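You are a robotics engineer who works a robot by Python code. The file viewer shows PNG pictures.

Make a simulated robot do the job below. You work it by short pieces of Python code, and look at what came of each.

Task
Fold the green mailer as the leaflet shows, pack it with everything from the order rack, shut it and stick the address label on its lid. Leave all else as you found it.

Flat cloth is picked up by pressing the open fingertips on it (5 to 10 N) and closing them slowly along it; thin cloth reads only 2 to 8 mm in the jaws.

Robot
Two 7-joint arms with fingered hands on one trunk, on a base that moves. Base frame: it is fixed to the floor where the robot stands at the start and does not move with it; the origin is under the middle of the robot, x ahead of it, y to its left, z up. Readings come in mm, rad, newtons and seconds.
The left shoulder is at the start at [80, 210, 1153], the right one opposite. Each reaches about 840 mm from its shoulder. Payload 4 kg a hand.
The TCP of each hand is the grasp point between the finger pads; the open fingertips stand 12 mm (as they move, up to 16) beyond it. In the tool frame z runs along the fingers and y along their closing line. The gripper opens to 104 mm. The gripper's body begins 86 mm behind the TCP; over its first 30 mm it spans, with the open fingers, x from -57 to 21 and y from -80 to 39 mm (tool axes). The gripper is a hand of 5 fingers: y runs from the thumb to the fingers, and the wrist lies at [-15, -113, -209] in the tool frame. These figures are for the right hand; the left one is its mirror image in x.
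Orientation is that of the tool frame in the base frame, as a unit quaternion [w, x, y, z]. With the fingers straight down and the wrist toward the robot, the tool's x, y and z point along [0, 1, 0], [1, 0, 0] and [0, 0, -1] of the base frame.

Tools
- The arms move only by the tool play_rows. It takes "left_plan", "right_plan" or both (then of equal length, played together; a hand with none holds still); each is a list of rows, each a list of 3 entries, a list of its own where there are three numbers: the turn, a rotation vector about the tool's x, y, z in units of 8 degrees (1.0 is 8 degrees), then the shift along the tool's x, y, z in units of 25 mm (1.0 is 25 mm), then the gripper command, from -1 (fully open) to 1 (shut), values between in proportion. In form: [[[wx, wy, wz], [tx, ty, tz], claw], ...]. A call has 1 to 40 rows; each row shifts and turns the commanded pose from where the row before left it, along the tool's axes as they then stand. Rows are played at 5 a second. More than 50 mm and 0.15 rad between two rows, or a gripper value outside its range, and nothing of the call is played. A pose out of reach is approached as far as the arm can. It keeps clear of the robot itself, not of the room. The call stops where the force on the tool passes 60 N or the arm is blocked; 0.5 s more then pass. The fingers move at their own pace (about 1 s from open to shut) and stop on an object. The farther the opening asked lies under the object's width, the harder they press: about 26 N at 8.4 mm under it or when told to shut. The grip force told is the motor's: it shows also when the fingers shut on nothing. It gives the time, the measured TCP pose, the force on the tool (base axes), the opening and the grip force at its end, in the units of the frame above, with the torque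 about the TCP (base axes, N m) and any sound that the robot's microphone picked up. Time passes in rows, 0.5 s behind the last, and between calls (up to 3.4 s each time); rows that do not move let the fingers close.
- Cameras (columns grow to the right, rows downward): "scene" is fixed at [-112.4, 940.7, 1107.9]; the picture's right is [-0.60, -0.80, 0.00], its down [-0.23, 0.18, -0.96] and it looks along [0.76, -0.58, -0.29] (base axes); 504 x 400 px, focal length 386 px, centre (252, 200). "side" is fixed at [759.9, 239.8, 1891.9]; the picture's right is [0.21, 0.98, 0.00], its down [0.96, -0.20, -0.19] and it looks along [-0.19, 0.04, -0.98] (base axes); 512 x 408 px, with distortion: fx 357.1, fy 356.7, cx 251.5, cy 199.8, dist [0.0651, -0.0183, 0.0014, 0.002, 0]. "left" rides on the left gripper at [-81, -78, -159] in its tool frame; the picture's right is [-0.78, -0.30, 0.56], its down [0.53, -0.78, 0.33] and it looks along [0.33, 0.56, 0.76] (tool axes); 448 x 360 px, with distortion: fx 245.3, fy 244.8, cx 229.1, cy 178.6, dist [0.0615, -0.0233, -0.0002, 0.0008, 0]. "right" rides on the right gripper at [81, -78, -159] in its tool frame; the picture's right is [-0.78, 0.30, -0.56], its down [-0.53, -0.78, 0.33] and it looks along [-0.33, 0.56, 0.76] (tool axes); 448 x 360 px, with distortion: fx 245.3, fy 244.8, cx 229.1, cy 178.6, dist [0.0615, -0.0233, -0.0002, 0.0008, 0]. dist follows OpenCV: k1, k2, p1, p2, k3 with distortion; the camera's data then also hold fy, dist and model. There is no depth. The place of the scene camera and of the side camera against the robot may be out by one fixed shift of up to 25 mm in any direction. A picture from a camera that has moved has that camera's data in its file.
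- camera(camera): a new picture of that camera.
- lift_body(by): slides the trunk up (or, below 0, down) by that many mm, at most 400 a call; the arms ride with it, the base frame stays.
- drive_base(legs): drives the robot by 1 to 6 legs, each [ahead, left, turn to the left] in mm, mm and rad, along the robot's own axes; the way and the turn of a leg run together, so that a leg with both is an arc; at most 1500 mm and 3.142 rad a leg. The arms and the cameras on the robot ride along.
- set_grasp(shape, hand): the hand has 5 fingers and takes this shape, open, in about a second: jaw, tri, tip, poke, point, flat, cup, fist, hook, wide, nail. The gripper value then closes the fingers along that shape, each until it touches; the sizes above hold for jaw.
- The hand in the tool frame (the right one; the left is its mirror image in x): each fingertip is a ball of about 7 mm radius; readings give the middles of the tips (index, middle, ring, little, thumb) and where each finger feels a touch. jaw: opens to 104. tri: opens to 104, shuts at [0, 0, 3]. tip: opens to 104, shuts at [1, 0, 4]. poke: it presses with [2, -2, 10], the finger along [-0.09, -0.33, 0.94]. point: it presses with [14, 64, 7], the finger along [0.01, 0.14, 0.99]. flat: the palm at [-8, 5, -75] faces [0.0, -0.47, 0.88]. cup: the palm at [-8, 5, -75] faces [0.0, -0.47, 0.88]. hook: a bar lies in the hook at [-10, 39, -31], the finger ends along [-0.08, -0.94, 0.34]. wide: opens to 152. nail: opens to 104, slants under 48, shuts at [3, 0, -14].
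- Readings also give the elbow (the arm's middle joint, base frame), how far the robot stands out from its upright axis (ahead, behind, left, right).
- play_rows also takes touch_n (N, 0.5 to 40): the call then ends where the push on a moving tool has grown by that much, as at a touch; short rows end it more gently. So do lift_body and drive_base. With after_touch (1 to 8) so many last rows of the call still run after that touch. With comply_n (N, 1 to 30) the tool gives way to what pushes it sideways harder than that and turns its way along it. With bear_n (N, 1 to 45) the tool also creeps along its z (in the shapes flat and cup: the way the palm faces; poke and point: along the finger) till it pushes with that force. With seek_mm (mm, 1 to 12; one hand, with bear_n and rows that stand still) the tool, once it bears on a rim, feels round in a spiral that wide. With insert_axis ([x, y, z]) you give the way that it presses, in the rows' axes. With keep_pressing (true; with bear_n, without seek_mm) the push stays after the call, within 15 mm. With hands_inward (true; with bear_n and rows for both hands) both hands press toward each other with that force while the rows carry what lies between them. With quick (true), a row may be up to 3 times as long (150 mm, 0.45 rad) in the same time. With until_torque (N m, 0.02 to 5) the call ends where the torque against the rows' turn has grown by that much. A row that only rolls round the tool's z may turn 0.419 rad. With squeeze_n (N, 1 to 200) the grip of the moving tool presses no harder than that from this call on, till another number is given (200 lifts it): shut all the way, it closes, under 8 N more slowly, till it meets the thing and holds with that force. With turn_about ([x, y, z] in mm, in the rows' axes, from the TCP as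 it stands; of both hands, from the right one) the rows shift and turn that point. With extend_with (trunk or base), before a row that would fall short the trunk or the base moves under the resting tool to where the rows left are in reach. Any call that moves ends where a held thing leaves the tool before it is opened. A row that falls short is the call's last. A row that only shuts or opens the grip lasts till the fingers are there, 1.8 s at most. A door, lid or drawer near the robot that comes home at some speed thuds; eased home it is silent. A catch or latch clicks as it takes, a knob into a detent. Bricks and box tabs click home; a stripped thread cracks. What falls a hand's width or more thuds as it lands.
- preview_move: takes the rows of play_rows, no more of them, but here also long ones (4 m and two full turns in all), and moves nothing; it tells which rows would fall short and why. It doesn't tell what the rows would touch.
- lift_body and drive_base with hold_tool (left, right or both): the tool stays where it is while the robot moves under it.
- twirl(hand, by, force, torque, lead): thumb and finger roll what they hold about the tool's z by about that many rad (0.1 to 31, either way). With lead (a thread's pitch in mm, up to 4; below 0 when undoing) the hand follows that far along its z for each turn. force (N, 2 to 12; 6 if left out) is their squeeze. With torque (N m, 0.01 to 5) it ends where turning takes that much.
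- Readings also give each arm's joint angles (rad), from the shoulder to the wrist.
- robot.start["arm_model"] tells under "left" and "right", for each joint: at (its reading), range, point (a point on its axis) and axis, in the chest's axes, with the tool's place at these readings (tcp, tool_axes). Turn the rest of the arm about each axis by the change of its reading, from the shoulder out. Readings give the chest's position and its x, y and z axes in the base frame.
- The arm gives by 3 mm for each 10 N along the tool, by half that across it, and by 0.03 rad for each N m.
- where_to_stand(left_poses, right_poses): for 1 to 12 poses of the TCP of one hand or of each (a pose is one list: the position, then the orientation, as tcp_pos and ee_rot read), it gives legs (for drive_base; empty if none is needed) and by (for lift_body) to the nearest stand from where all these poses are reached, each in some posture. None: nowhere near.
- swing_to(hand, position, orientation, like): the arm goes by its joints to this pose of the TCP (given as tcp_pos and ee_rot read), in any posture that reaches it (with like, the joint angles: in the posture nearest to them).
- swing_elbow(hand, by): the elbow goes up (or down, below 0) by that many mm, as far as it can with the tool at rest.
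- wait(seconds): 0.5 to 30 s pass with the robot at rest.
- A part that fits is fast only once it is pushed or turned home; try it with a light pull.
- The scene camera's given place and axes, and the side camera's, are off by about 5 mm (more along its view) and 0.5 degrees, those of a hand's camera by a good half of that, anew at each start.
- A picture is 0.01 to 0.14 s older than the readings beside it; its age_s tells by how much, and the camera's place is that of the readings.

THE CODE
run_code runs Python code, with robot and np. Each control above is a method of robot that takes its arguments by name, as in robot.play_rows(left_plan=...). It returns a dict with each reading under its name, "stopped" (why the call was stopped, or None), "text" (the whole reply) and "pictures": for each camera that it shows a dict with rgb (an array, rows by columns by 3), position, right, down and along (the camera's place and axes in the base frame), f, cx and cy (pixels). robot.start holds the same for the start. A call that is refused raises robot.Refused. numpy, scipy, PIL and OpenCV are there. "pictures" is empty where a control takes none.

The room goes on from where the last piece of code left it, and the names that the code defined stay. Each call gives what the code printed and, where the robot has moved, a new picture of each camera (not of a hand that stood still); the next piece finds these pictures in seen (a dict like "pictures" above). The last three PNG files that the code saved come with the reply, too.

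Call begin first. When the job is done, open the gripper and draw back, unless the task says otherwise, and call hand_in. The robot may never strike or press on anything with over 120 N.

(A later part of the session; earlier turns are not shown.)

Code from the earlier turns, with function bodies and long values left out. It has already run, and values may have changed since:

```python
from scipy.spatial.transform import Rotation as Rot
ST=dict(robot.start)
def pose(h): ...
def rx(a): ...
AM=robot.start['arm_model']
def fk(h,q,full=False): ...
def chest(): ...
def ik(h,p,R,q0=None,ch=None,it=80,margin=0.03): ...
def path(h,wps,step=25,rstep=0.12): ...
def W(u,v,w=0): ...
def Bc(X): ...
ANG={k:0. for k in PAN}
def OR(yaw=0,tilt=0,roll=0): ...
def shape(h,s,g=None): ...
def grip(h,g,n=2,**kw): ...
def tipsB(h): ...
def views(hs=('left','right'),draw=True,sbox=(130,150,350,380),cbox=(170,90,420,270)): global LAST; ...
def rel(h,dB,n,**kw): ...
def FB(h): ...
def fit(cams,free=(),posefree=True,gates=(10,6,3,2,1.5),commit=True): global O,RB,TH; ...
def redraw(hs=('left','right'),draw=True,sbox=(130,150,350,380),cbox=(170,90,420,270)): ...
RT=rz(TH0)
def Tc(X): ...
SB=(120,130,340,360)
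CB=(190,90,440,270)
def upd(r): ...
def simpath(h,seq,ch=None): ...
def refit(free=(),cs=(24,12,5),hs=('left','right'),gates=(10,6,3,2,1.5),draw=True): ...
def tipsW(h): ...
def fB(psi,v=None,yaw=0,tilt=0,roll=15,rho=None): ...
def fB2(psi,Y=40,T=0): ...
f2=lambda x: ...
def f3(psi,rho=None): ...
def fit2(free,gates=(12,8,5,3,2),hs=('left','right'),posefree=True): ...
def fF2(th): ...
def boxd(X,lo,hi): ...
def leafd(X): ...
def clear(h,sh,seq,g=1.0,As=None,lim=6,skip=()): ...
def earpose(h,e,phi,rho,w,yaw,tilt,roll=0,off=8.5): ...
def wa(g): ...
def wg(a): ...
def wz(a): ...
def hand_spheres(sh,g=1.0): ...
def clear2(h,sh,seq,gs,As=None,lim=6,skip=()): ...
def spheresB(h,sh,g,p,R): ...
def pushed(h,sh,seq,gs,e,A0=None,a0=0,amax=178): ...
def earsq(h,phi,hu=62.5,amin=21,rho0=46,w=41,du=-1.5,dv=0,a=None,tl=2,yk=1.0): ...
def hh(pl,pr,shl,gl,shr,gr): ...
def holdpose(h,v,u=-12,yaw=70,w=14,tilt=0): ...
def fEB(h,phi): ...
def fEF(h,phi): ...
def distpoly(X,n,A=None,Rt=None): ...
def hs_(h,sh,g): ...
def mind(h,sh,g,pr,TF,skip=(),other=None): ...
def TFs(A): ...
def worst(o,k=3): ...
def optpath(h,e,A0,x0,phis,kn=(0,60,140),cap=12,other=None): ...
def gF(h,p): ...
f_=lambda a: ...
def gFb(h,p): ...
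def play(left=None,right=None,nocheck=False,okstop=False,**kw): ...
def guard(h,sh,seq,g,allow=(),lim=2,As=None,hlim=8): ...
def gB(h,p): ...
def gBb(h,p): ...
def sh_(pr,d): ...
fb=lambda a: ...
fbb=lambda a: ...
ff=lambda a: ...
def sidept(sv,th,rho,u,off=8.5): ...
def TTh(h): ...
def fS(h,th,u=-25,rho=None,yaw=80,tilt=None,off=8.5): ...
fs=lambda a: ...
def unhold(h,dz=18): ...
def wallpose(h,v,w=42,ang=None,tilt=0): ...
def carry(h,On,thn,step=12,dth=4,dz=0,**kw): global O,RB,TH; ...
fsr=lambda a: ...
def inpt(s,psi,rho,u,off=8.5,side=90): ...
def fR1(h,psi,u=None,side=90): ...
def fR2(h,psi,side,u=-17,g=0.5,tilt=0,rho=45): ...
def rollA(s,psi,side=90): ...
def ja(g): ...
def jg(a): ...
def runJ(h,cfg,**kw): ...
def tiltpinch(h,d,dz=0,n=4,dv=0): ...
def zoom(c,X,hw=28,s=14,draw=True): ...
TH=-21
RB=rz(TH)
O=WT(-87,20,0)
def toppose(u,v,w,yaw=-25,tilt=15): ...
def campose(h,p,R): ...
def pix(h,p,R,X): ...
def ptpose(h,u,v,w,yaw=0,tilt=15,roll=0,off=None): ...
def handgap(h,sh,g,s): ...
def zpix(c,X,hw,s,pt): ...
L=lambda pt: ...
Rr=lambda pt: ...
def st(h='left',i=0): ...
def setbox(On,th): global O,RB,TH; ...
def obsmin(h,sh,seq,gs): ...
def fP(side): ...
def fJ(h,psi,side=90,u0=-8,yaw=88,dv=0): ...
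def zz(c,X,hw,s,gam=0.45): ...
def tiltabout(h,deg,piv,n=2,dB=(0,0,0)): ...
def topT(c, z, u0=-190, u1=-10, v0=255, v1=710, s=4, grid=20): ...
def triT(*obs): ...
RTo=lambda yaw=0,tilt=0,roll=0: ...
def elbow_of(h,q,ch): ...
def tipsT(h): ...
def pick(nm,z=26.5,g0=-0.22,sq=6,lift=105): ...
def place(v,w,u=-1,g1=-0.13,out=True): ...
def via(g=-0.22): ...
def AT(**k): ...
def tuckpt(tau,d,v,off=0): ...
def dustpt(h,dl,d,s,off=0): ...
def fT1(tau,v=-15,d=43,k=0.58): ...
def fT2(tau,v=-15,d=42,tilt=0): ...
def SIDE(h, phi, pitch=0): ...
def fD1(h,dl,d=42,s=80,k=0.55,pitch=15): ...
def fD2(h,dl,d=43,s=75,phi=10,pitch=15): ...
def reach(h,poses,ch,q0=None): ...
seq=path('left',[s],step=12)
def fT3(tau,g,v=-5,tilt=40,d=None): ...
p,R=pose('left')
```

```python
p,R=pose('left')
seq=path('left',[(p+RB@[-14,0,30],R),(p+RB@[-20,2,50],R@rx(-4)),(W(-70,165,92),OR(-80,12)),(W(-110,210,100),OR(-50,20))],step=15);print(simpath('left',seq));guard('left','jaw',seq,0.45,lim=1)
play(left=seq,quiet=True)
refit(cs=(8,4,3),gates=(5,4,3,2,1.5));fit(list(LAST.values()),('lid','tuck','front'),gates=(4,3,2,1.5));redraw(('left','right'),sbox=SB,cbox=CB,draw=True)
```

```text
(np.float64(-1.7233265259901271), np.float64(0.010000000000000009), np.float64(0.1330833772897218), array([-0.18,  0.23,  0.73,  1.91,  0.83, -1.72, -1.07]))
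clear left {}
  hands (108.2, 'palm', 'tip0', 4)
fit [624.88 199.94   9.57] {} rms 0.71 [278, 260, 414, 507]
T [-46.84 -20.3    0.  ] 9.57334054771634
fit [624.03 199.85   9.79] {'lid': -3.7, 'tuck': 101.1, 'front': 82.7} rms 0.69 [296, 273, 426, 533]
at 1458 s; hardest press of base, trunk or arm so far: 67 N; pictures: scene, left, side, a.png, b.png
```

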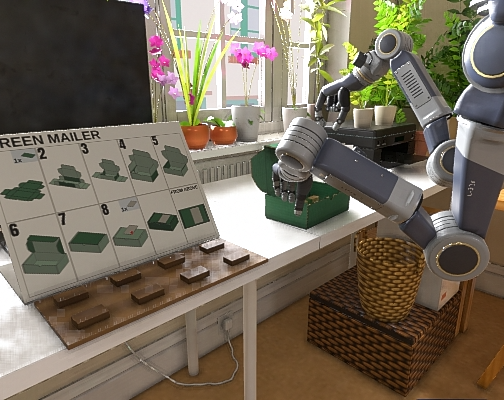

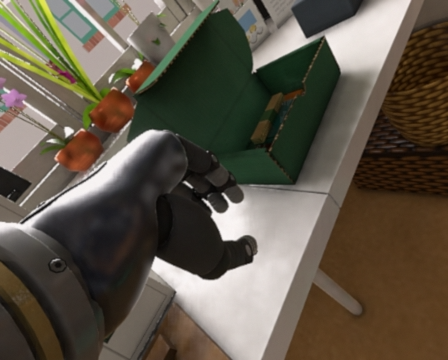

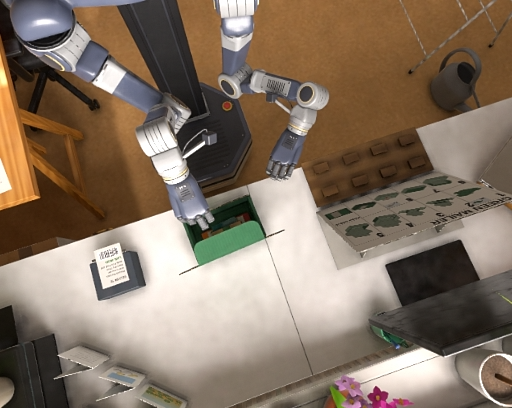

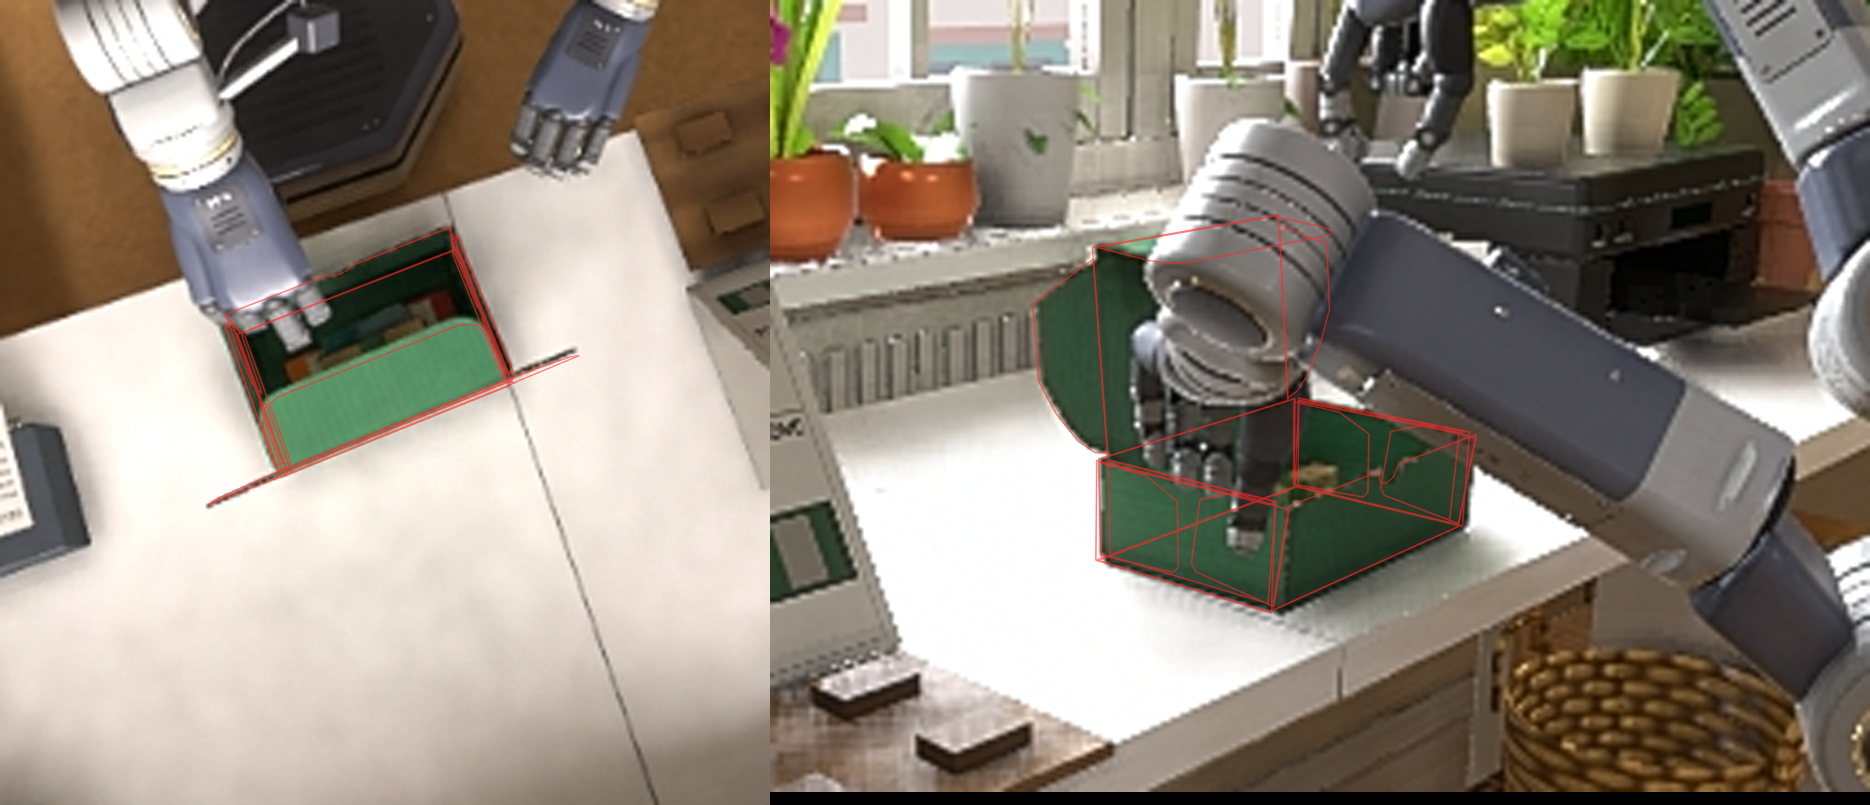

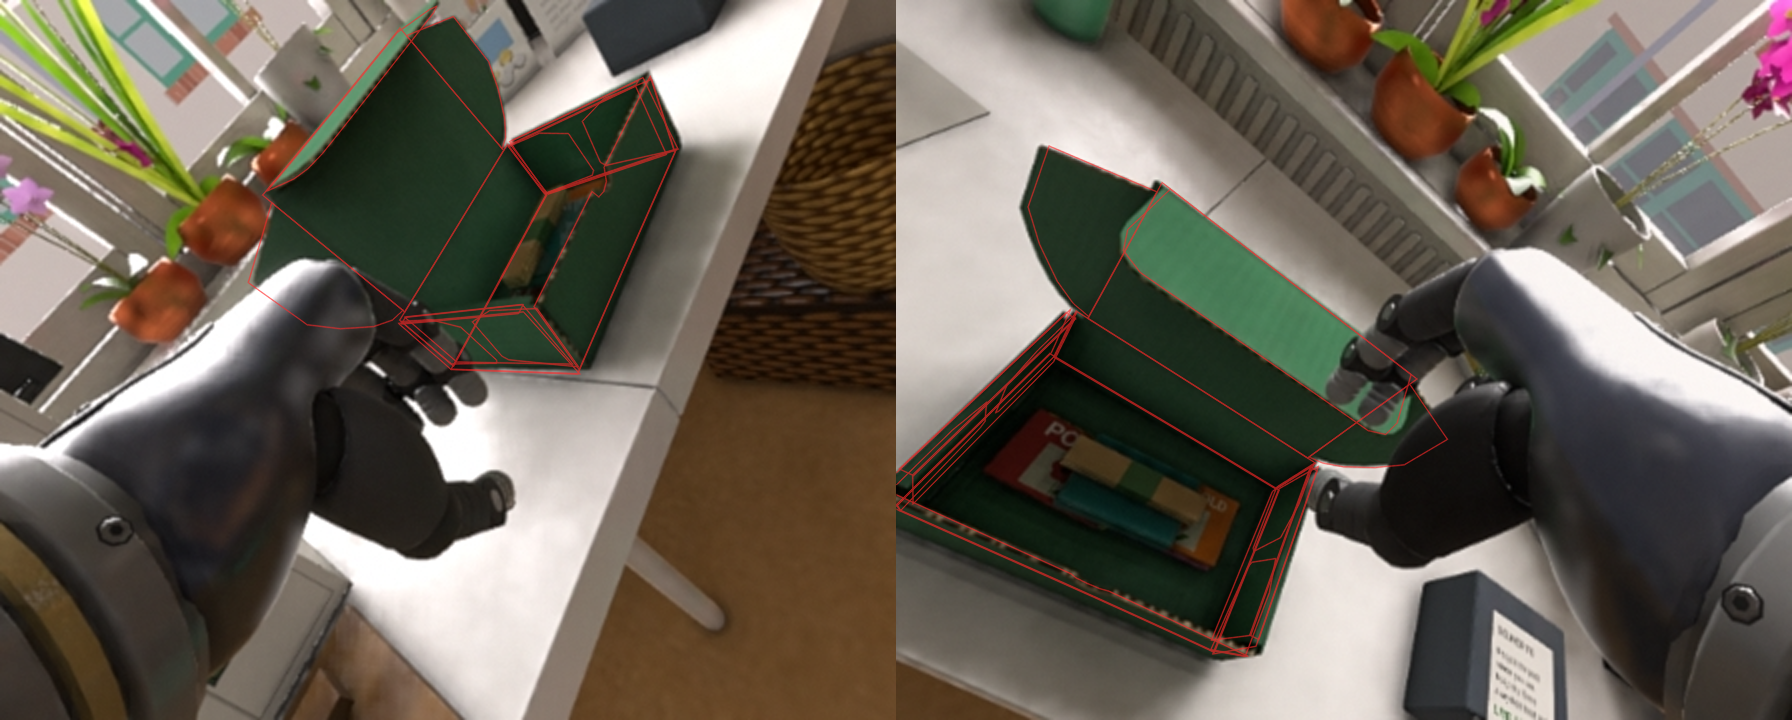

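```python
print('elbows',[(Tc(np.array(ST[h+'_elbow']))-Tc(np.array(ST['chest position']))).round(0) for h in ('left','right')],ST['left_joint angles'],ST['right_joint angles'])
ANG.update(front=85)
def fD(h,dl,phi,d=36,s=78,pitch=14):
    R=SIDE(h,phi,pitch);return (W(*dustpt(h,dl,d,s))-R@[0,0,3.5],R)
def fD3(h,dl,g,phi=40,d=36,s=78,pitch=14):
    a=7.5+26*(1-g);R=SIDE(h,phi,pitch);return (W(*dustpt(h,dl,d,s,-8.5))-R@[0,a,3.8],R)
C1=[(0,10),(0,15),(1,20),(3,25),(6,30),(9,35),(13,40),(17,45),(22,50),(28,52),(35,52),(42,50),(49,48),(56,46),(62,44)]
C3=list(np.arange(66,140,6))
def simq(h,seq,ch=None,q=None):
    q=np.array(ST[h+'_joint angles'] if q is None else q);ch=ch or chest();rg=np.array(AM[h]['range']);out=[]
    for p,R in seq:
        q,e1,e2=ik(h,p,R,q0=q,ch=ch,it=40,margin=0.01);out.append((q[5],np.min(np.minimum(q-rg[:,0],rg[:,1]-q)),max(e1,4*e2),*(Tc(elbow_of(h,q,ch))-Tc(ch[0]))))
    o=np.array(out);return 'j6 %.2f..%.2f mg %.2f err %.1f'%(o[:,0].min(),o[:,0].max(),o[:,1].min(),o[:,2].max())+' elbow min r %d'%np.hypot(o[:,3],o[:,4]).min()+' end '+str(o[-1,3:].astype(int))
for h in ('left','right'):
    n='dust'+h[0].upper()
    s1=[fD(h,*c) for c in C1];s3=[fD3(h,t,0.55) for t in C3]
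    print(h,clear2(h,'tri',s1,[0.95]*len(s1),[AT(**{n:c[0]}) for c in C1],lim=8));print(clear2(h,'tri',s3,[0.55]*len(s3),[AT(**{n:t}) for t in C3],lim=8))
    print(obsmin(h,'tri',s1+s3,[0.9]*len(s1+s3)))
    pre=(s1[0][0]-s1[0][1]@[0,0,45],s1[0][1])
    app=path(h,[pre])
    for dz in (0,50):
        c0,C0=chest();print(dz,simq(h,app+s1+s3,ch=(c0+[0,0,dz],C0)))
def gap2(sl,sr,gl,gr,shl='tri',shr='tri'):
    n1,X1,r1=spheresB('left',shl,gl,*sl);n2,X2,r2=spheresB('right',shr,gr,*sr)
    D=np.linalg.norm(X1[:,None]-X2[None],axis=2)-r1[:,None]-r2[None];i,j=np.unravel_index(D.argmin(),D.shape);return round(float(D[i,j])),n1[i],n2[j]
print(min(gap2(fD('left',*c),fD('right',*c),0.95,0.95) for c in C1),min(gap2(fD3('left',t,0.55),fD3('right',t,0.55),0.55,0.55) for t in C3))
```

```text
elbows [array([ 124.,  182., -297.]), array([ 220.,  -39., -205.])] [-0.216, 0.227, 0.773, 1.915, 0.819, -1.73, -1.08] [-0.831, 0.878, 0.497, 1.787, -0.546, -1.676, -0.093]
left {('tip0', 'dustL'): (-1.8, 14), ('tip1', 'dustL'): (-1.0, 7), ('thumbtip', 'dustL'): (-0.9, 7), ('f0', 'dustL'): (5.6, 7), ('f1', 'dustL'): (5.6, 7), ('thumb', 'dustL'): (1.4, 14)}
{('tip0', 'dustL'): (-2.0, 3), ('tip1', 'dustL'): (0.9, 0)}
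{'table': (106, 'f3'), 'label': (341, 'thumbtip'), 'rack': (76, 'wrist'), 'leaflet': (41, 'palm')}
0 j6 -1.74..-0.41 mg 0.27 err 0.1 elbow min r 111 end [  86   70 -266]
50 j6 -1.61..-0.27 mg 0.39 err 0.1 elbow min r 116 end [  76   93 -277]
right {('tip0', 'dustR'): (-1.8, 14), ('tip1', 'dustR'): (-1.0, 7), ('thumbtip', 'dustR'): (-0.9, 7), ('f0', 'dustR'): (5.6, 7), ('f1', 'dustR'): (5.6, 7), ('thumb', 'dustR'): (1.4, 14)}
{('tip0', 'dustR'): (-2.0, 3), ('tip1', 'dustR'): (0.9, 0)}
{'table': (106, 'f3'), 'label': (46, 'wrist'), 'rack': (351, 'thumbtip'), 'leaflet': (337, 'thumbtip')}
0 j6 -1.64..-0.65 mg 0.36 err 0.2 elbow min r 138 end [ 138   11 -194]
50 j6 -1.52..-0.54 mg 0.49 err 0.2 elbow min r 122 end [ 121  -20 -228]
(199, 'thumbtip', 'thumbtip') (86, 'thumbtip', 'thumbtip')
at 1458 s; hardest press of base, trunk or arm so far: 67 N; pictures: none, as the robot has not moved
```

```python
from scipy.optimize import least_squares
def ik_el(h,p,R,ev,ch,q0):
    rg=np.array(AM[h]['range']);c,C=ch;pl=C.T@(p-c);Rl=C.T@R;sv=1 if h=='left' else -1
    def f(q):
        P_,RR,ax,pt=fk(h,q,True)
        return np.r_[(pl-P_),300*Rot.from_matrix(Rl@RR.T).as_rotvec(),0.05*(pt[3][1]-sv*ev)]
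    r=least_squares(f,np.clip(q0,rg[:,0]+.02,rg[:,1]-.02),bounds=(rg[:,0]+.01,rg[:,1]-.01));q=r.x
    return q,np.linalg.norm(r.fun[:6]),fk(h,q,True)[3][3]
c0,C0=chest();print(Tc(elbow_of('left',np.array(ST['left_joint angles']),(c0,C0)))-Tc(c0))
keys=[fD('left',0,10),fD('left',22,50),fD('left',35,52),fD3('left',90,0.55),fD3('left',138,0.55)]
for du,dz in ((0,0),(-70,0),(-70,-60),(-130,-60),(-130,-120)):
  for ev in (150,210):
    q=np.array([-0.4,0.4,0.3,1.5,0.3,-0.8,-0.5]);o=[]
    for p,R in keys:
        q,e,el=ik_el('left',p,R,ev,(c0+RT@[du,0,dz],C0),q);o.append((round(float(q[5]),2),int(e),el.astype(int).tolist()))
    print(du,dz,ev,o)
```

```text
[ 126.17  184.83 -295.43]
0 0 150 [(-1.26, 0, [235, 150, -248]), (-0.41, 0, [103, 150, -293]), (-0.41, 0, [94, 149, -293]), (-0.47, 0, [79, 150, -294]), (-0.43, 0, [85, 149, -294])]
0 0 210 [(-1.09, 0, [208, 209, -270]), (-0.45, 0, [107, 210, -298]), (-0.48, 0, [101, 210, -299]), (-0.44, 0, [83, 209, -300]), (-0.44, 0, [95, 209, -299])]
-70 0 150 [(-1.21, 0, [303, 149, -188]), (-0.36, 0, [169, 149, -279]), (-0.37, 0, [161, 149, -281]), (-0.45, 0, [146, 150, -286]), (-0.4, 0, [152, 150, -284])]
-70 0 210 [(-1.04, 0, [272, 209, -228]), (-0.4, 0, [173, 210, -284]), (-0.44, 0, [167, 209, -286]), (-0.41, 0, [150, 210, -291]), (-0.4, 0, [162, 210, -288])]
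-70 -60 150 [(-1.25, 0, [305, 150, -186]), (-0.55, 0, [187, 149, -272]), (-0.56, 0, [180, 150, -275]), (-0.62, 0, [167, 150, -280]), (-0.58, 0, [172, 149, -278])]
-70 -60 210 [(-1.09, 0, [280, 209, -220]), (-0.58, 0, [192, 209, -277]), (-0.62, 0, [187, 209, -279]), (-0.6, 0, [171, 210, -285]), (-0.59, 0, [182, 209, -281])]
-130 -60 150 [(-1.13, 0, [363, 164, -80]), (-0.46, 0, [237, 150, -247]), (-0.47, 0, [230, 150, -251]), (-0.55, 0, [217, 149, -258]), (-0.5, 0, [222, 149, -255])]
-130 -60 210 [(-1.02, 0, [332, 210, -158]), (-0.49, 0, [241, 210, -251]), (-0.53, 0, [236, 209, -254]), (-0.52, 0, [221, 210, -263]), (-0.5, 0, [232, 209, -257])]
-130 -120 150 [(-1.2, 0, [363, 150, -71]), (-0.62, 0, [257, 149, -233]), (-0.64, 0, [251, 150, -237]), (-0.71, 0, [240, 150, -245]), (-0.67, 0, [244, 150, -242])]
-130 -120 210 [(-1.07, 0, [338, 209, -149]), (-0.65, 0, [262, 209, -236]), (-0.69, 0, [258, 209, -239]), (-0.69, 0, [245, 210, -248]), (-0.67, 0, [254, 210, -242])]
at 1458 s; hardest press of base, trunk or arm so far: 67 N; pictures: none, as the robot has not moved
```

```python
r=upd(robot.drive_base(legs=[[-70,0,0]]));r=upd(robot.lift_body(by=-35));print(Tc(np.array(ST['chest position'])))
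def els(): print('elbows',[(Tc(np.array(ST[h+'_elbow']))-Tc(np.array(ST['chest position']))).round(0).tolist() for h in ('left','right')],'j6',ST['left_joint angles'][5],ST['right_joint angles'][5])
els()
shape('left','tri');grip('left',0.4,3,squeeze_n=200);grip('right',0.4,2)
sq={}
for h,sv in (('left',1),('right',-1)):
    s0=fD(h,0,10);pre=(s0[0]-s0[1]@[0,0,45],s0[1])
    sq[h]=path(h,[(W(-70,sv*190,170),SIDE(h,35,30)),pre]);print(h,simq(h,sq[h]),obsmin(h,'tri',sq[h],[0.4]*len(sq[h])));guard(h,'tri',sq[h],0.4,lim=5)
play(left=sq['left'],quiet=True);play(right=sq['right'],quiet=True);els()
refit(free=('lid','dustL','dustR'),cs=None,gates=(5,4,3,2,1.5))
```

```text
[-689.27  -23.27  359.1 ]
elbows [[129.0, 185.0, -296.0], [215.0, -40.0, -207.0]] j6 -1.728 -1.674
left j6 -1.70..-1.23 mg 0.31 err 0.1 elbow min r 209 end [ 302  182 -196] {'table': (78, 'tip1'), 'label': (456, 'thumbtip'), 'rack': (80, 'palm'), 'leaflet': (5, 'palm')}
clear left {('palm', 'leaflet'): (5.1, 19)}
  hands (134.2, 'cam', 'cam', 13)
right j6 -1.64..-1.35 mg 0.37 err 0.2 elbow min r 221 end [ 338 -182 -148] {'table': (117, 'f3'), 'label': (47, 'palm'), 'rack': (361, 'tip0'), 'leaflet': (364, 'tip0')}
clear right {}
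  hands (235.9, 'thumbtip', 'f0', 0)
elbows [[303.0, 185.0, -199.0], [336.0, -178.0, -150.0]] j6 -1.297 -1.367
fit [625.55 198.6   11.06] {'lid': -4.0, 'dustL': -1.2, 'dustR': 0.0} rms 0.69 [277, 248, 246, 159]
T [-46.34 -21.72   0.  ] 11.059779335540995
at 1473 s; hardest press of base, trunk or arm so far: 67 N; pictures: scene, right, left, side, a.png, b.png
```

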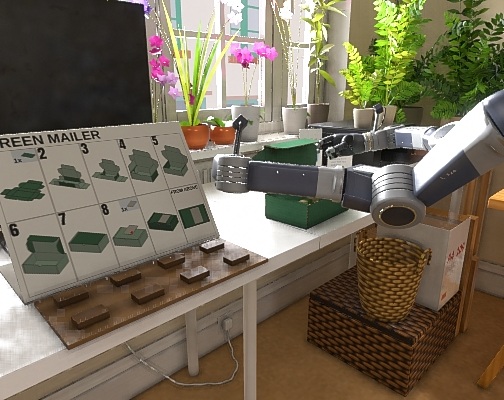

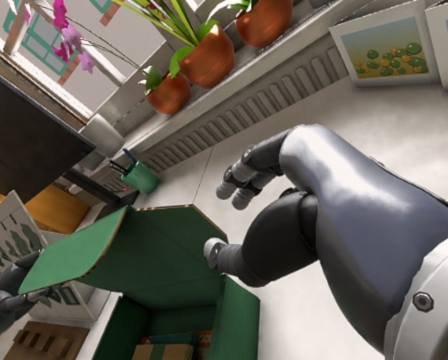

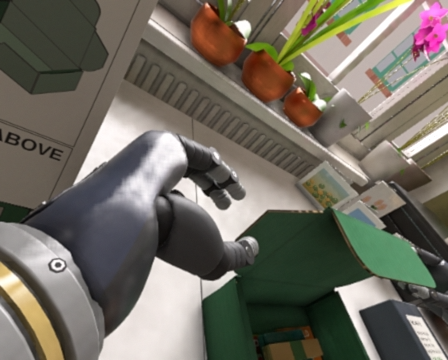

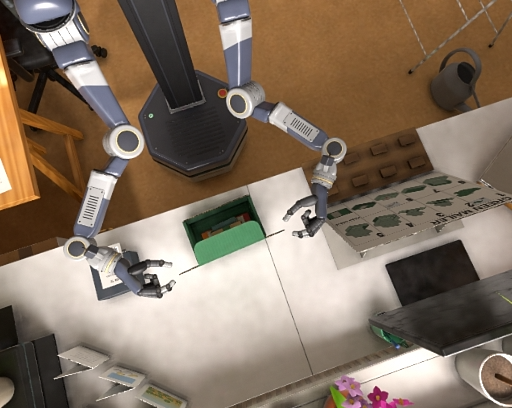

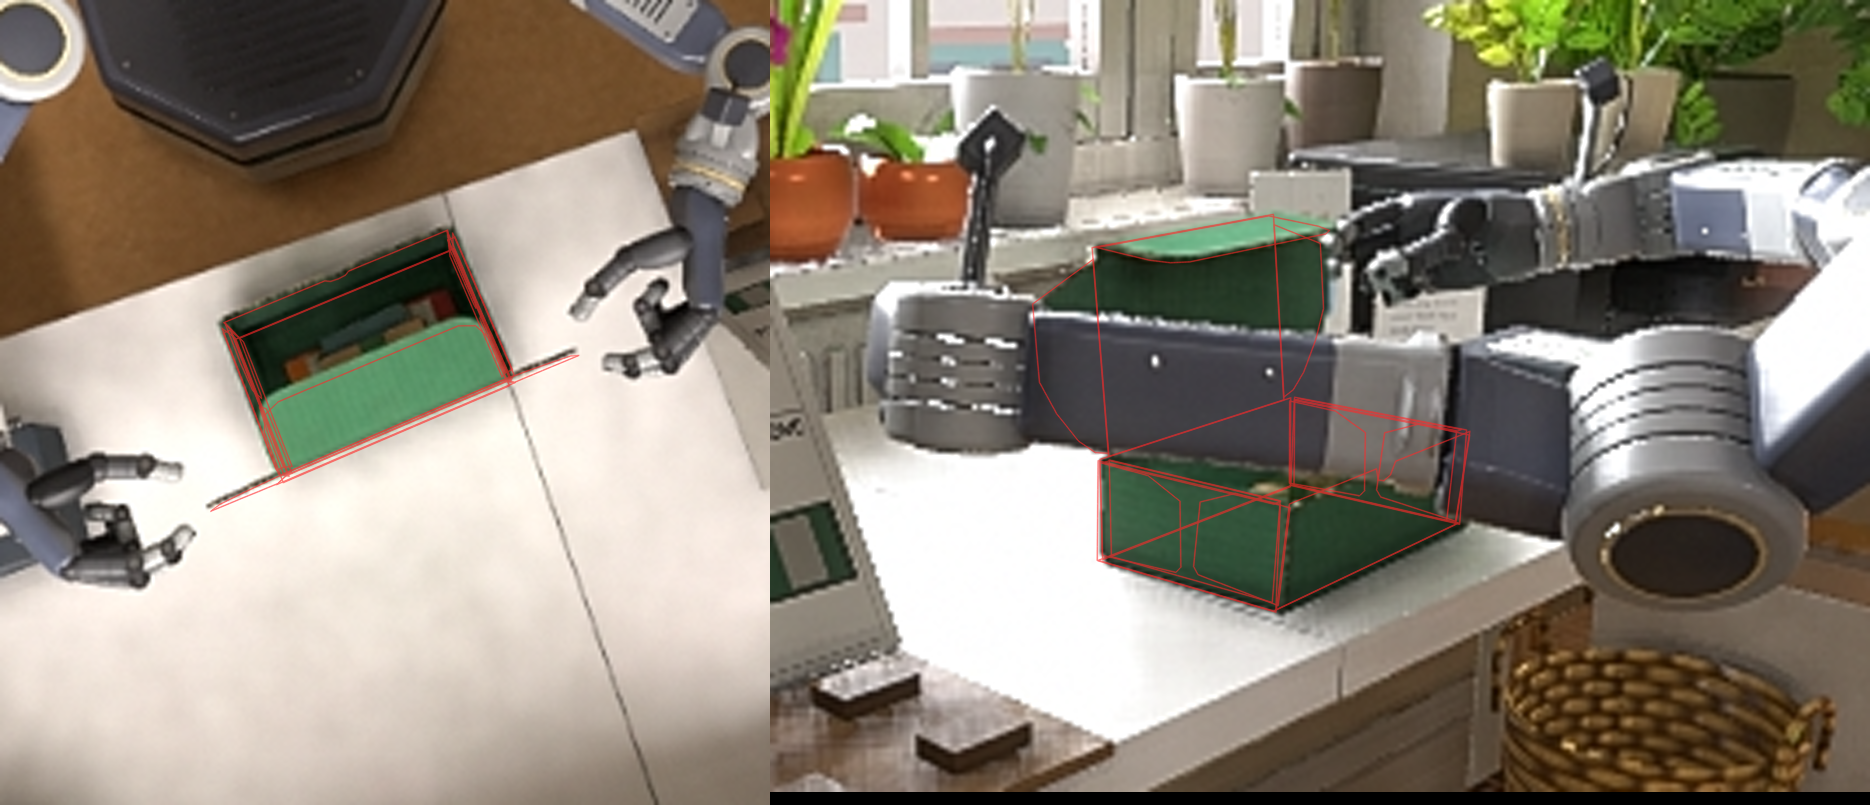

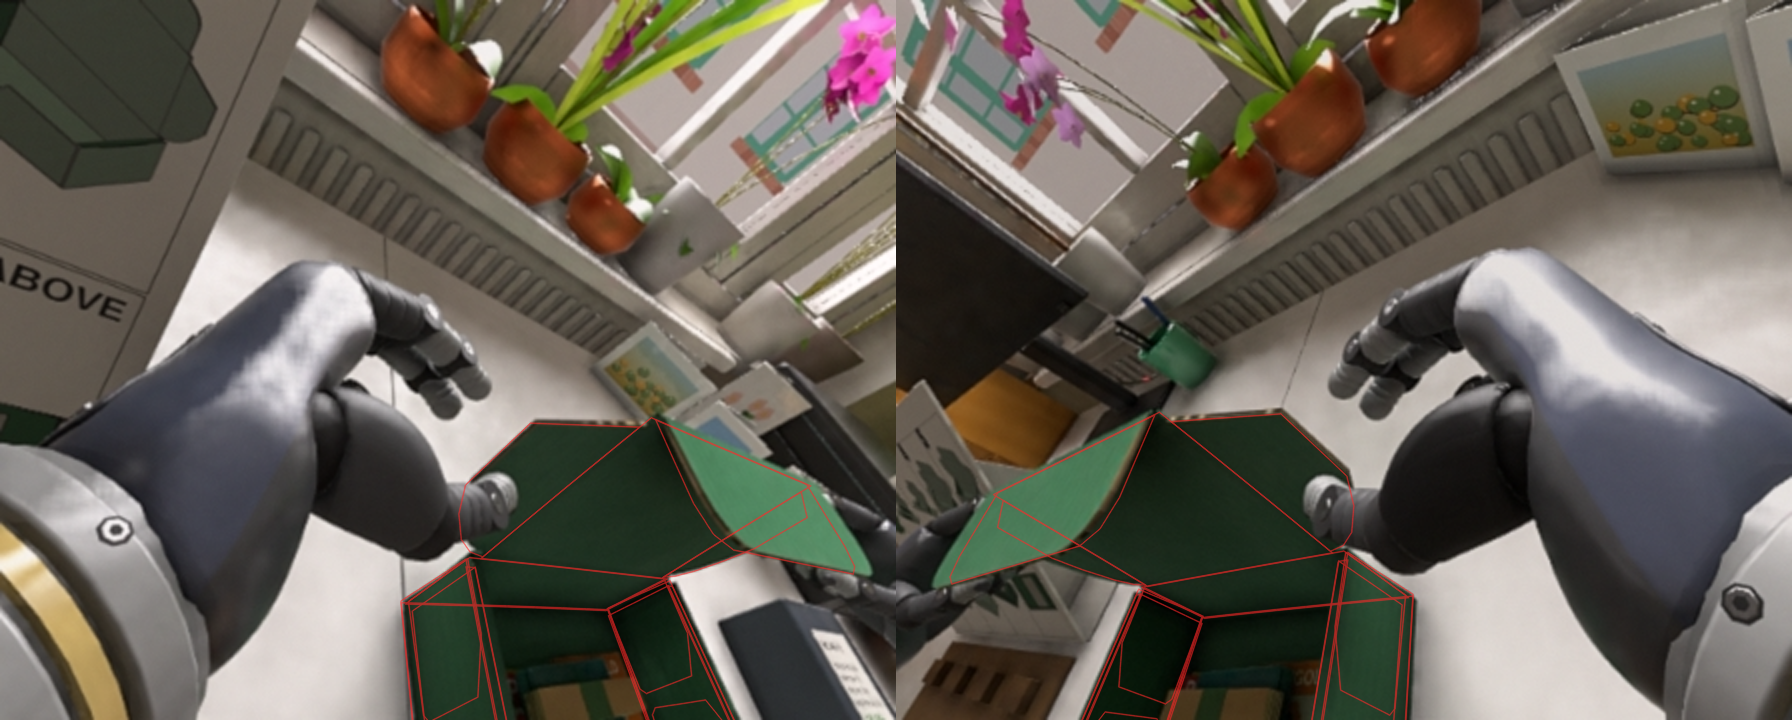

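```python
import inspect
print(C1); print(C3); print(ANG); print(O,np.degrees(TH))
```

```text
[(0, 10), (0, 15), (1, 20), (3, 25), (6, 30), (9, 35), (13, 40), (17, 45), (22, 50), (28, 52), (35, 52), (42, 50), (49, 48), (56, 46), (62, 44)]
[np.int64(66), np.int64(72), np.int64(78), np.int64(84), np.int64(90), np.int64(96), np.int64(102), np.int64(108), np.int64(114), np.int64(120), np.int64(126), np.int64(132), np.int64(138)]
{'floor': 0.0, 'front': 85, 'back': 87.5, 'lid': np.float64(-3.991433457191633), 'tuck': np.float64(101.0897397946081), 'earFL': 90, 'earBL': 90, 'sideL': 90, 'rollL': 90, 'inL': 90, 'dustL': np.float64(-1.206264191925974), 'earFR': 90, 'earBR': 90, 'sideR': 90, 'rollR': 90, 'inR': 90, 'dustR': np.float64(0.04776007970436843)}
[625.55 198.6  734.4 ] 633.678678272501
at 1473 s; hardest press of base, trunk or arm so far: 67 N; pictures: none, as the robot has not moved
```

```python
views(sbox=SB,cbox=CB)
for h in ('left','right'): print(h,Bc(pose(h)[0]).round(1),tipsB(h))
```

```text
left [ 70.2 176.  155.7] [[ 94.45 174.11 162.25]
 [ 93.86 177.03 145.99]
 [ 54.68 233.24 144.35]
 [ 52.32 242.29 134.17]
 [ 46.85 169.33 154.35]]
right [  62.5 -179.3  153.3] [[  87.41 -177.74  161.35]
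 [  85.3  -182.02  142.72]
 [  43.63 -236.96  142.26]
 [  41.97 -245.71  132.52]
 [  39.42 -171.84  152.64]]
at 1473 s; hardest press of base, trunk or arm so far: 67 N; pictures: a.png, b.png
```

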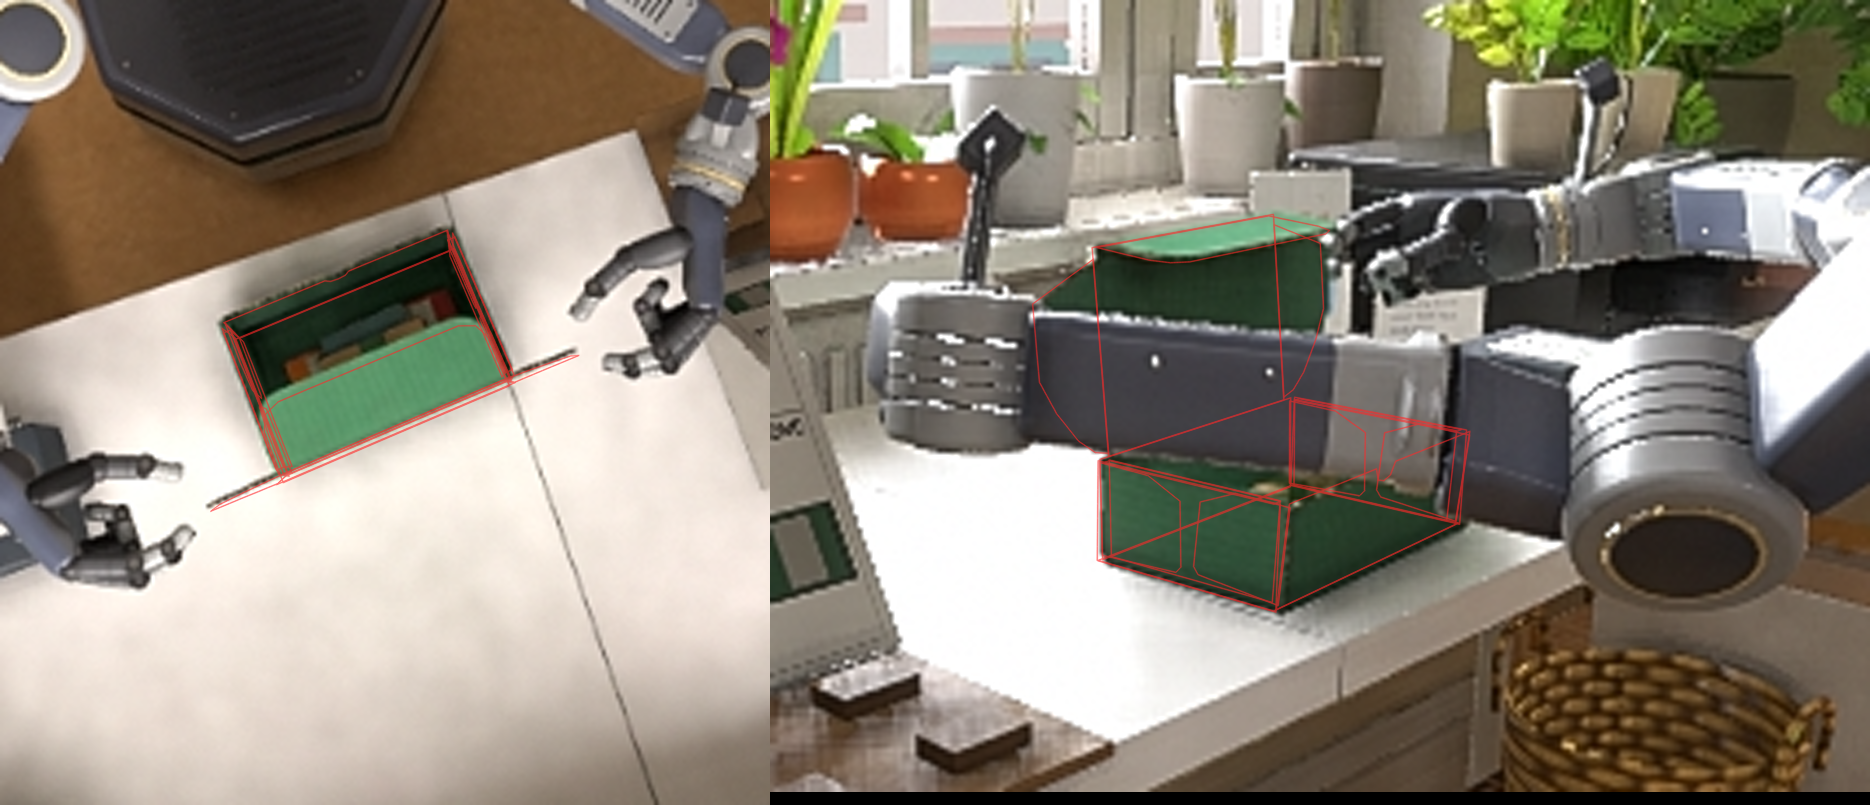

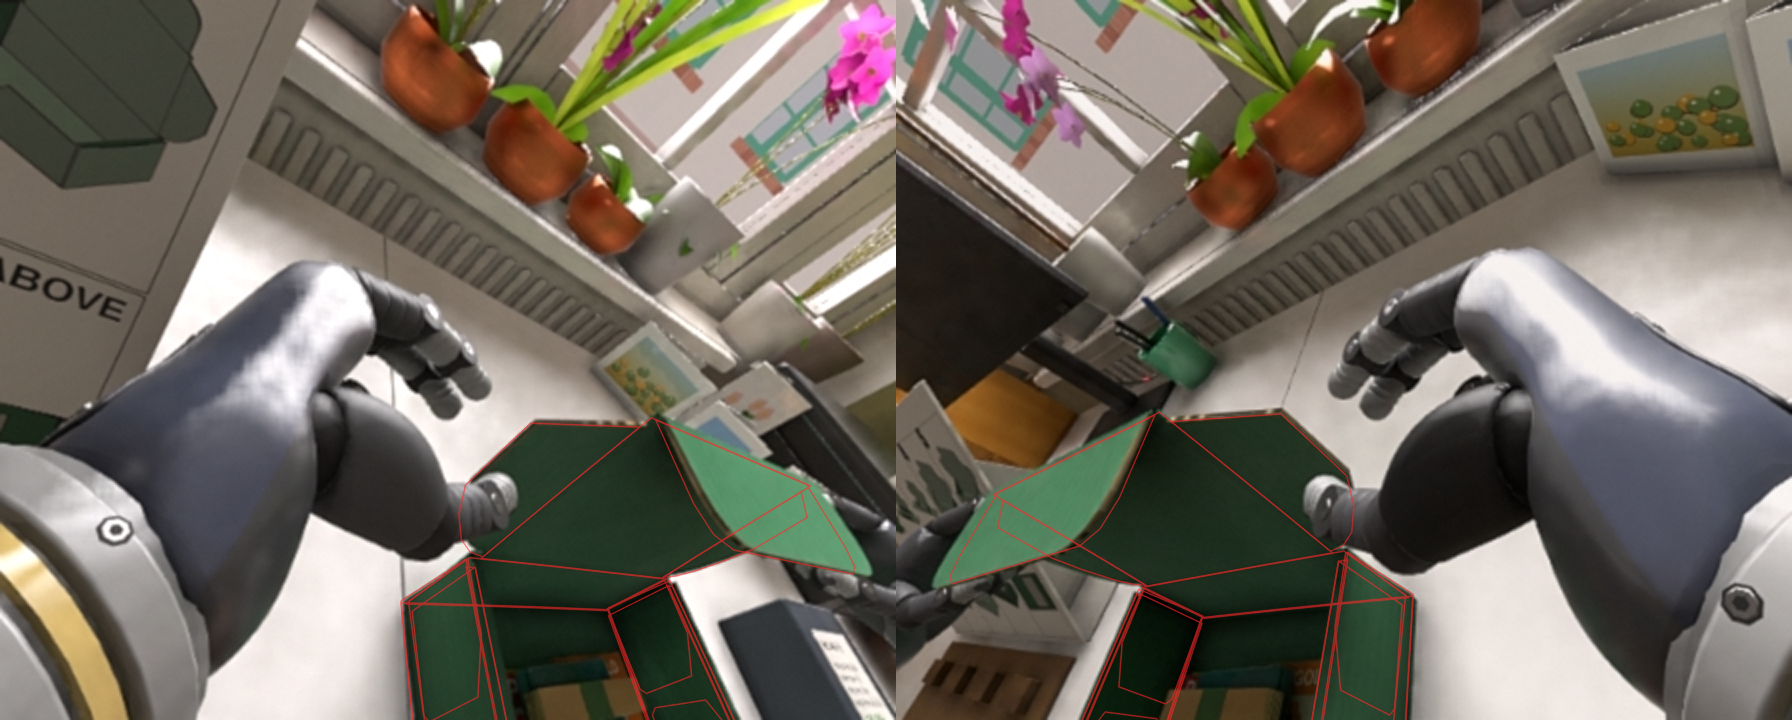

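```python
L=path('left',[fD('left',0,10)],step=8);Rr=path('right',[fD('right',0,10)],step=8)
print(len(L),len(Rr))
guard('left','tri',L,0.4);guard('right','tri',Rr,0.4)
r=play(left=L,right=Rr,touch_n=3)
print(r['stopped'])
for h in ('left','right'): print(h,Bc(pose(h)[0]).round(1),tipsB(h)[[0,1,4]].round(1).tolist(),FB(h))
refit(('lid','dustL','dustR'),cs=None,gates=(5,4,3,2,1.5))
```

```text
6 6
clear left {}
  hands (286.2, 'thumbtip', 'thumbtip', 5)
clear right {}
  hands (283.8, 'thumbtip', 'thumbtip', 5)
t=1475.7 stop=None
 left p=[673.8, 345.3, 876.0] F=[0.6, -0.1, 0.1] T=[0.02, 0.03, 0.01] w=31.6 ff=0.0
 right p=[726.1, 82.5, 878.7] F=[0.8, -0.2, 0.6] T=[-0.01, 0.06, -0.04] w=32.1 ff=0.1
  left joints allow a turn about the tool's z of: [0.873, -1.571]
  right joints allow a turn about the tool's z of: [1.222, -0.524]
  hardest press of base, trunk or arm so far: 67 N
  stops so far: 6, the hardest at 64 N
  err left [-0.47  0.09 -2.13] [-0.18  0.11  0.02]
  err right [0.21 1.38 0.57] [-0.01  0.32 -0.29]
None
left [ 75.5 134.7 141.6] [[99.8, 133.4, 148.0], [99.0, 136.3, 131.7], [52.3, 127.5, 140.4]] [ 0.57 -0.21  0.1 ]
right [  76.4 -133.2  144.3] [[101.3, -131.2, 152.2], [99.2, -135.5, 133.6], [53.2, -126.2, 143.7]] [ 0.75 -0.35  0.6 ]
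fit [624.79 196.9   10.51] {'lid': -4.1, 'dustL': -1.4, 'dustR': -1.6} rms 0.64 [285, 264, 260, 145]
T [-47.3  -23.31   0.  ] 10.507201050212963
at 1476 s; hardest press of base, trunk or arm so far: 67 N; pictures: scene, right, left, side, a.png, b.png
```

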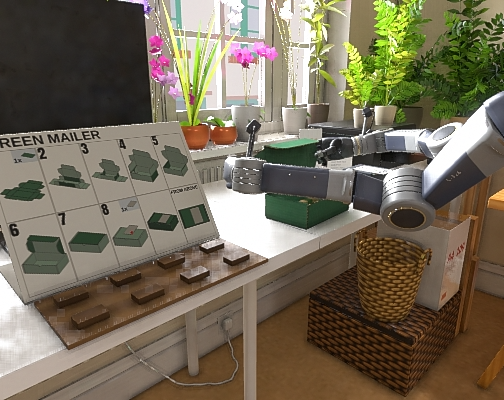

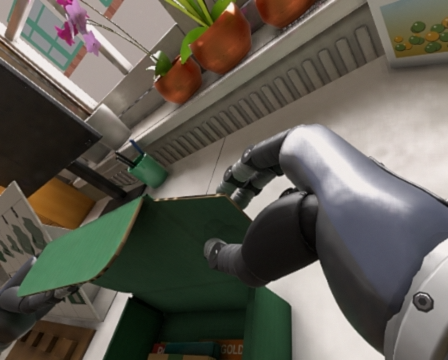

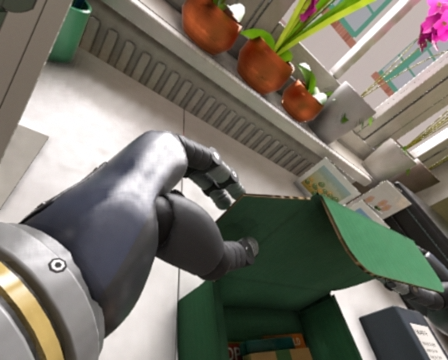

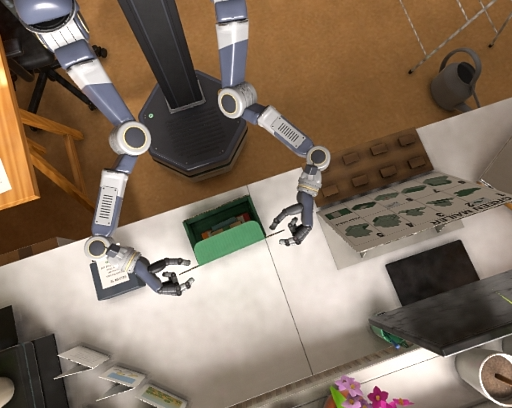

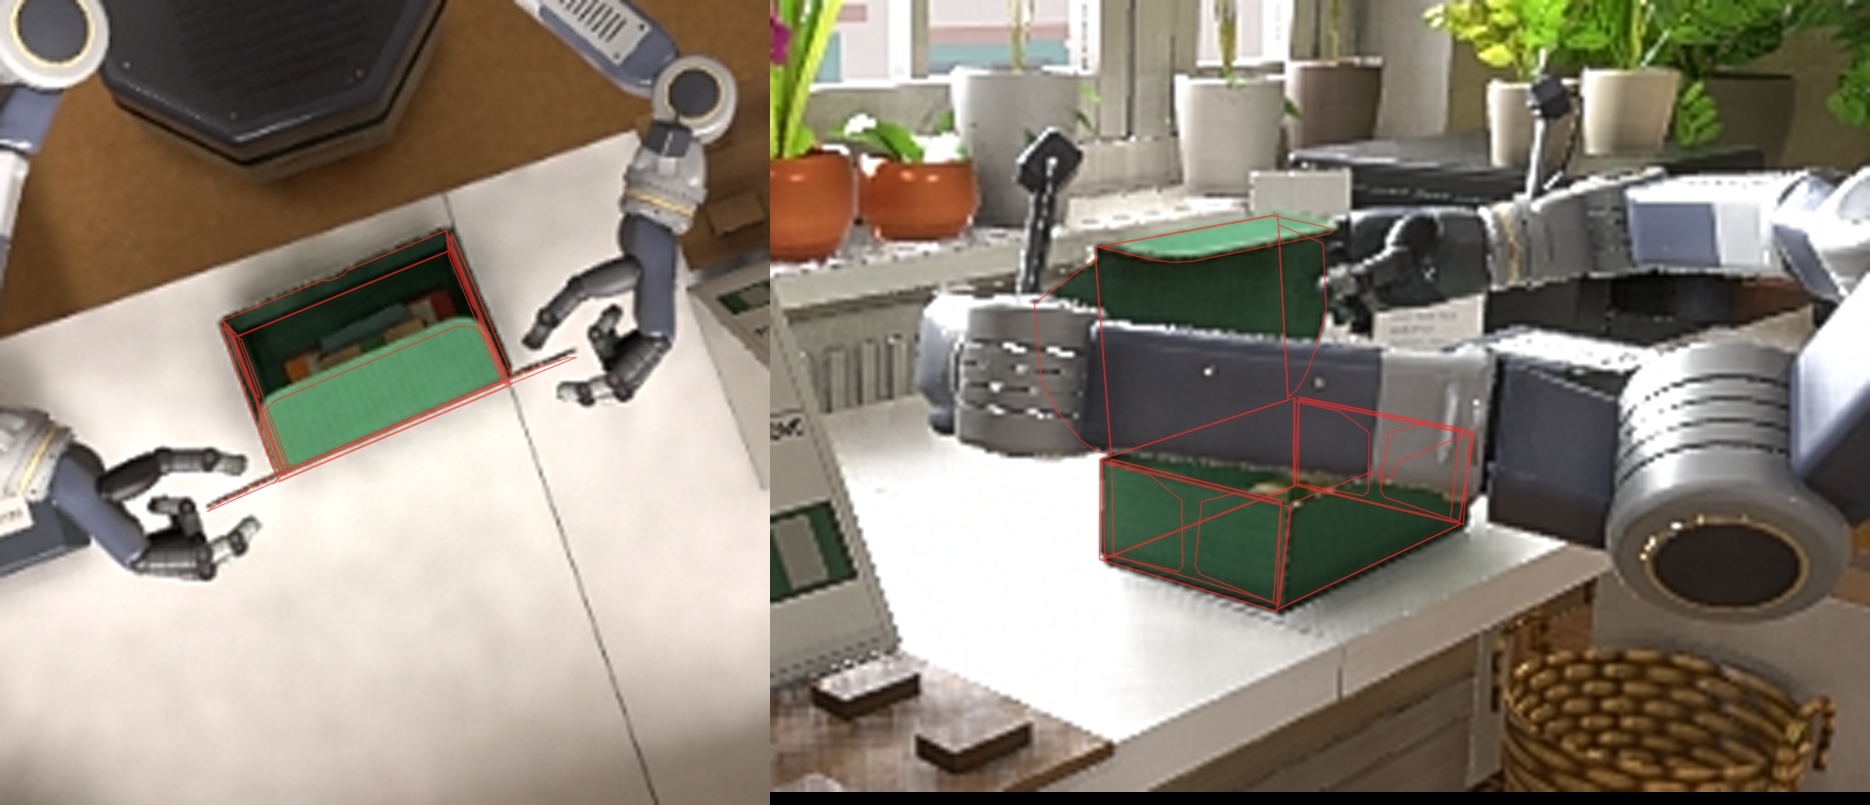

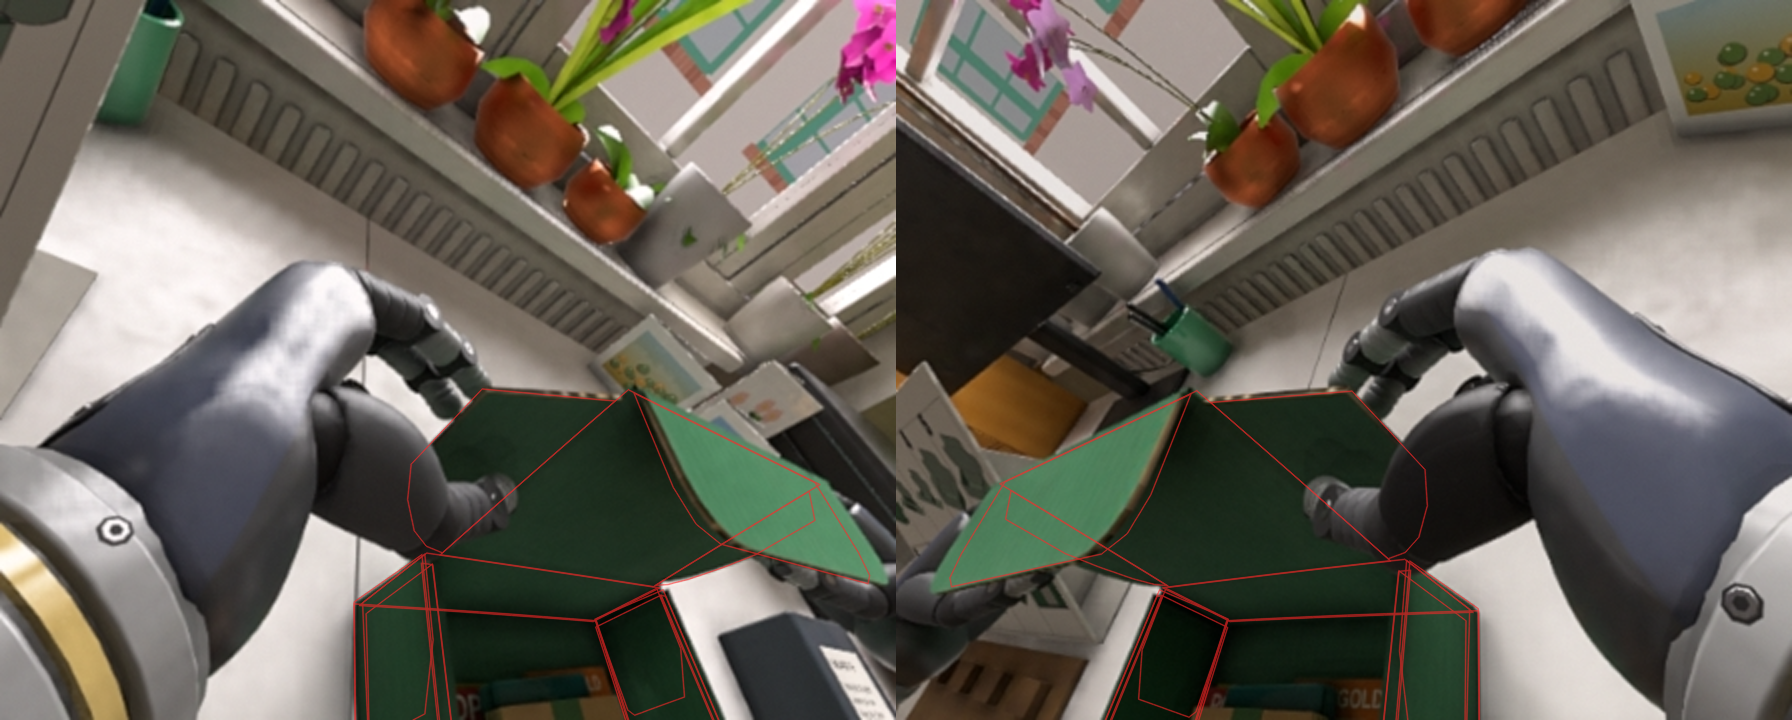

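```python
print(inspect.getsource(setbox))
setbox((625.2,197.7),10.8) if len(inspect.signature(setbox).parameters)==2 else setbox(625.2,197.7,10.8)
print(O,TH)
ANG['dustL']=0;ANG['dustR']=0
gs=[0.55,0.7,0.85,1,1,1,1]
r=play(left=[fD('left',0,10)]*7,right=[fD('right',0,10)]*7,gl=gs,gr=gs,squeeze_n=20)
def st2():
    for h in ('left','right'): print(h,Bc(pose(h)[0]).round(1),tipsB(h)[[0,1,4]].round(1).tolist(),'F',FB(h).round(1),ST.get(h+'_touch'))
st2()
r=play(left=[fD('left',*c) for c in C1[1:8]],right=[fD('right',*c) for c in C1[1:8]],base='cmd')
st2()
refit(('lid','dustL','dustR'),cs=None,gates=(8,5,4,3,2,1.5))
```

```text
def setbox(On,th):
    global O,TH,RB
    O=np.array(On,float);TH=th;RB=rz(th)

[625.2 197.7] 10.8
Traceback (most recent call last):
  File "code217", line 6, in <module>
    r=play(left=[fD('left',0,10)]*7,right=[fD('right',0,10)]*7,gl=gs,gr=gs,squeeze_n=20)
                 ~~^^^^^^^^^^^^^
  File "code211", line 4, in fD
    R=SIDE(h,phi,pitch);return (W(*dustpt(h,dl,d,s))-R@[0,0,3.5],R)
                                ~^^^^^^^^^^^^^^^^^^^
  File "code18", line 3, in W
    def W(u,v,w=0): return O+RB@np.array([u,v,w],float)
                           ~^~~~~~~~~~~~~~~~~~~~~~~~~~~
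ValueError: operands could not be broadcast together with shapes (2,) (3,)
at 1476 s; hardest press of base, trunk or arm so far: 67 N; pictures: none, as the robot has not moved
```

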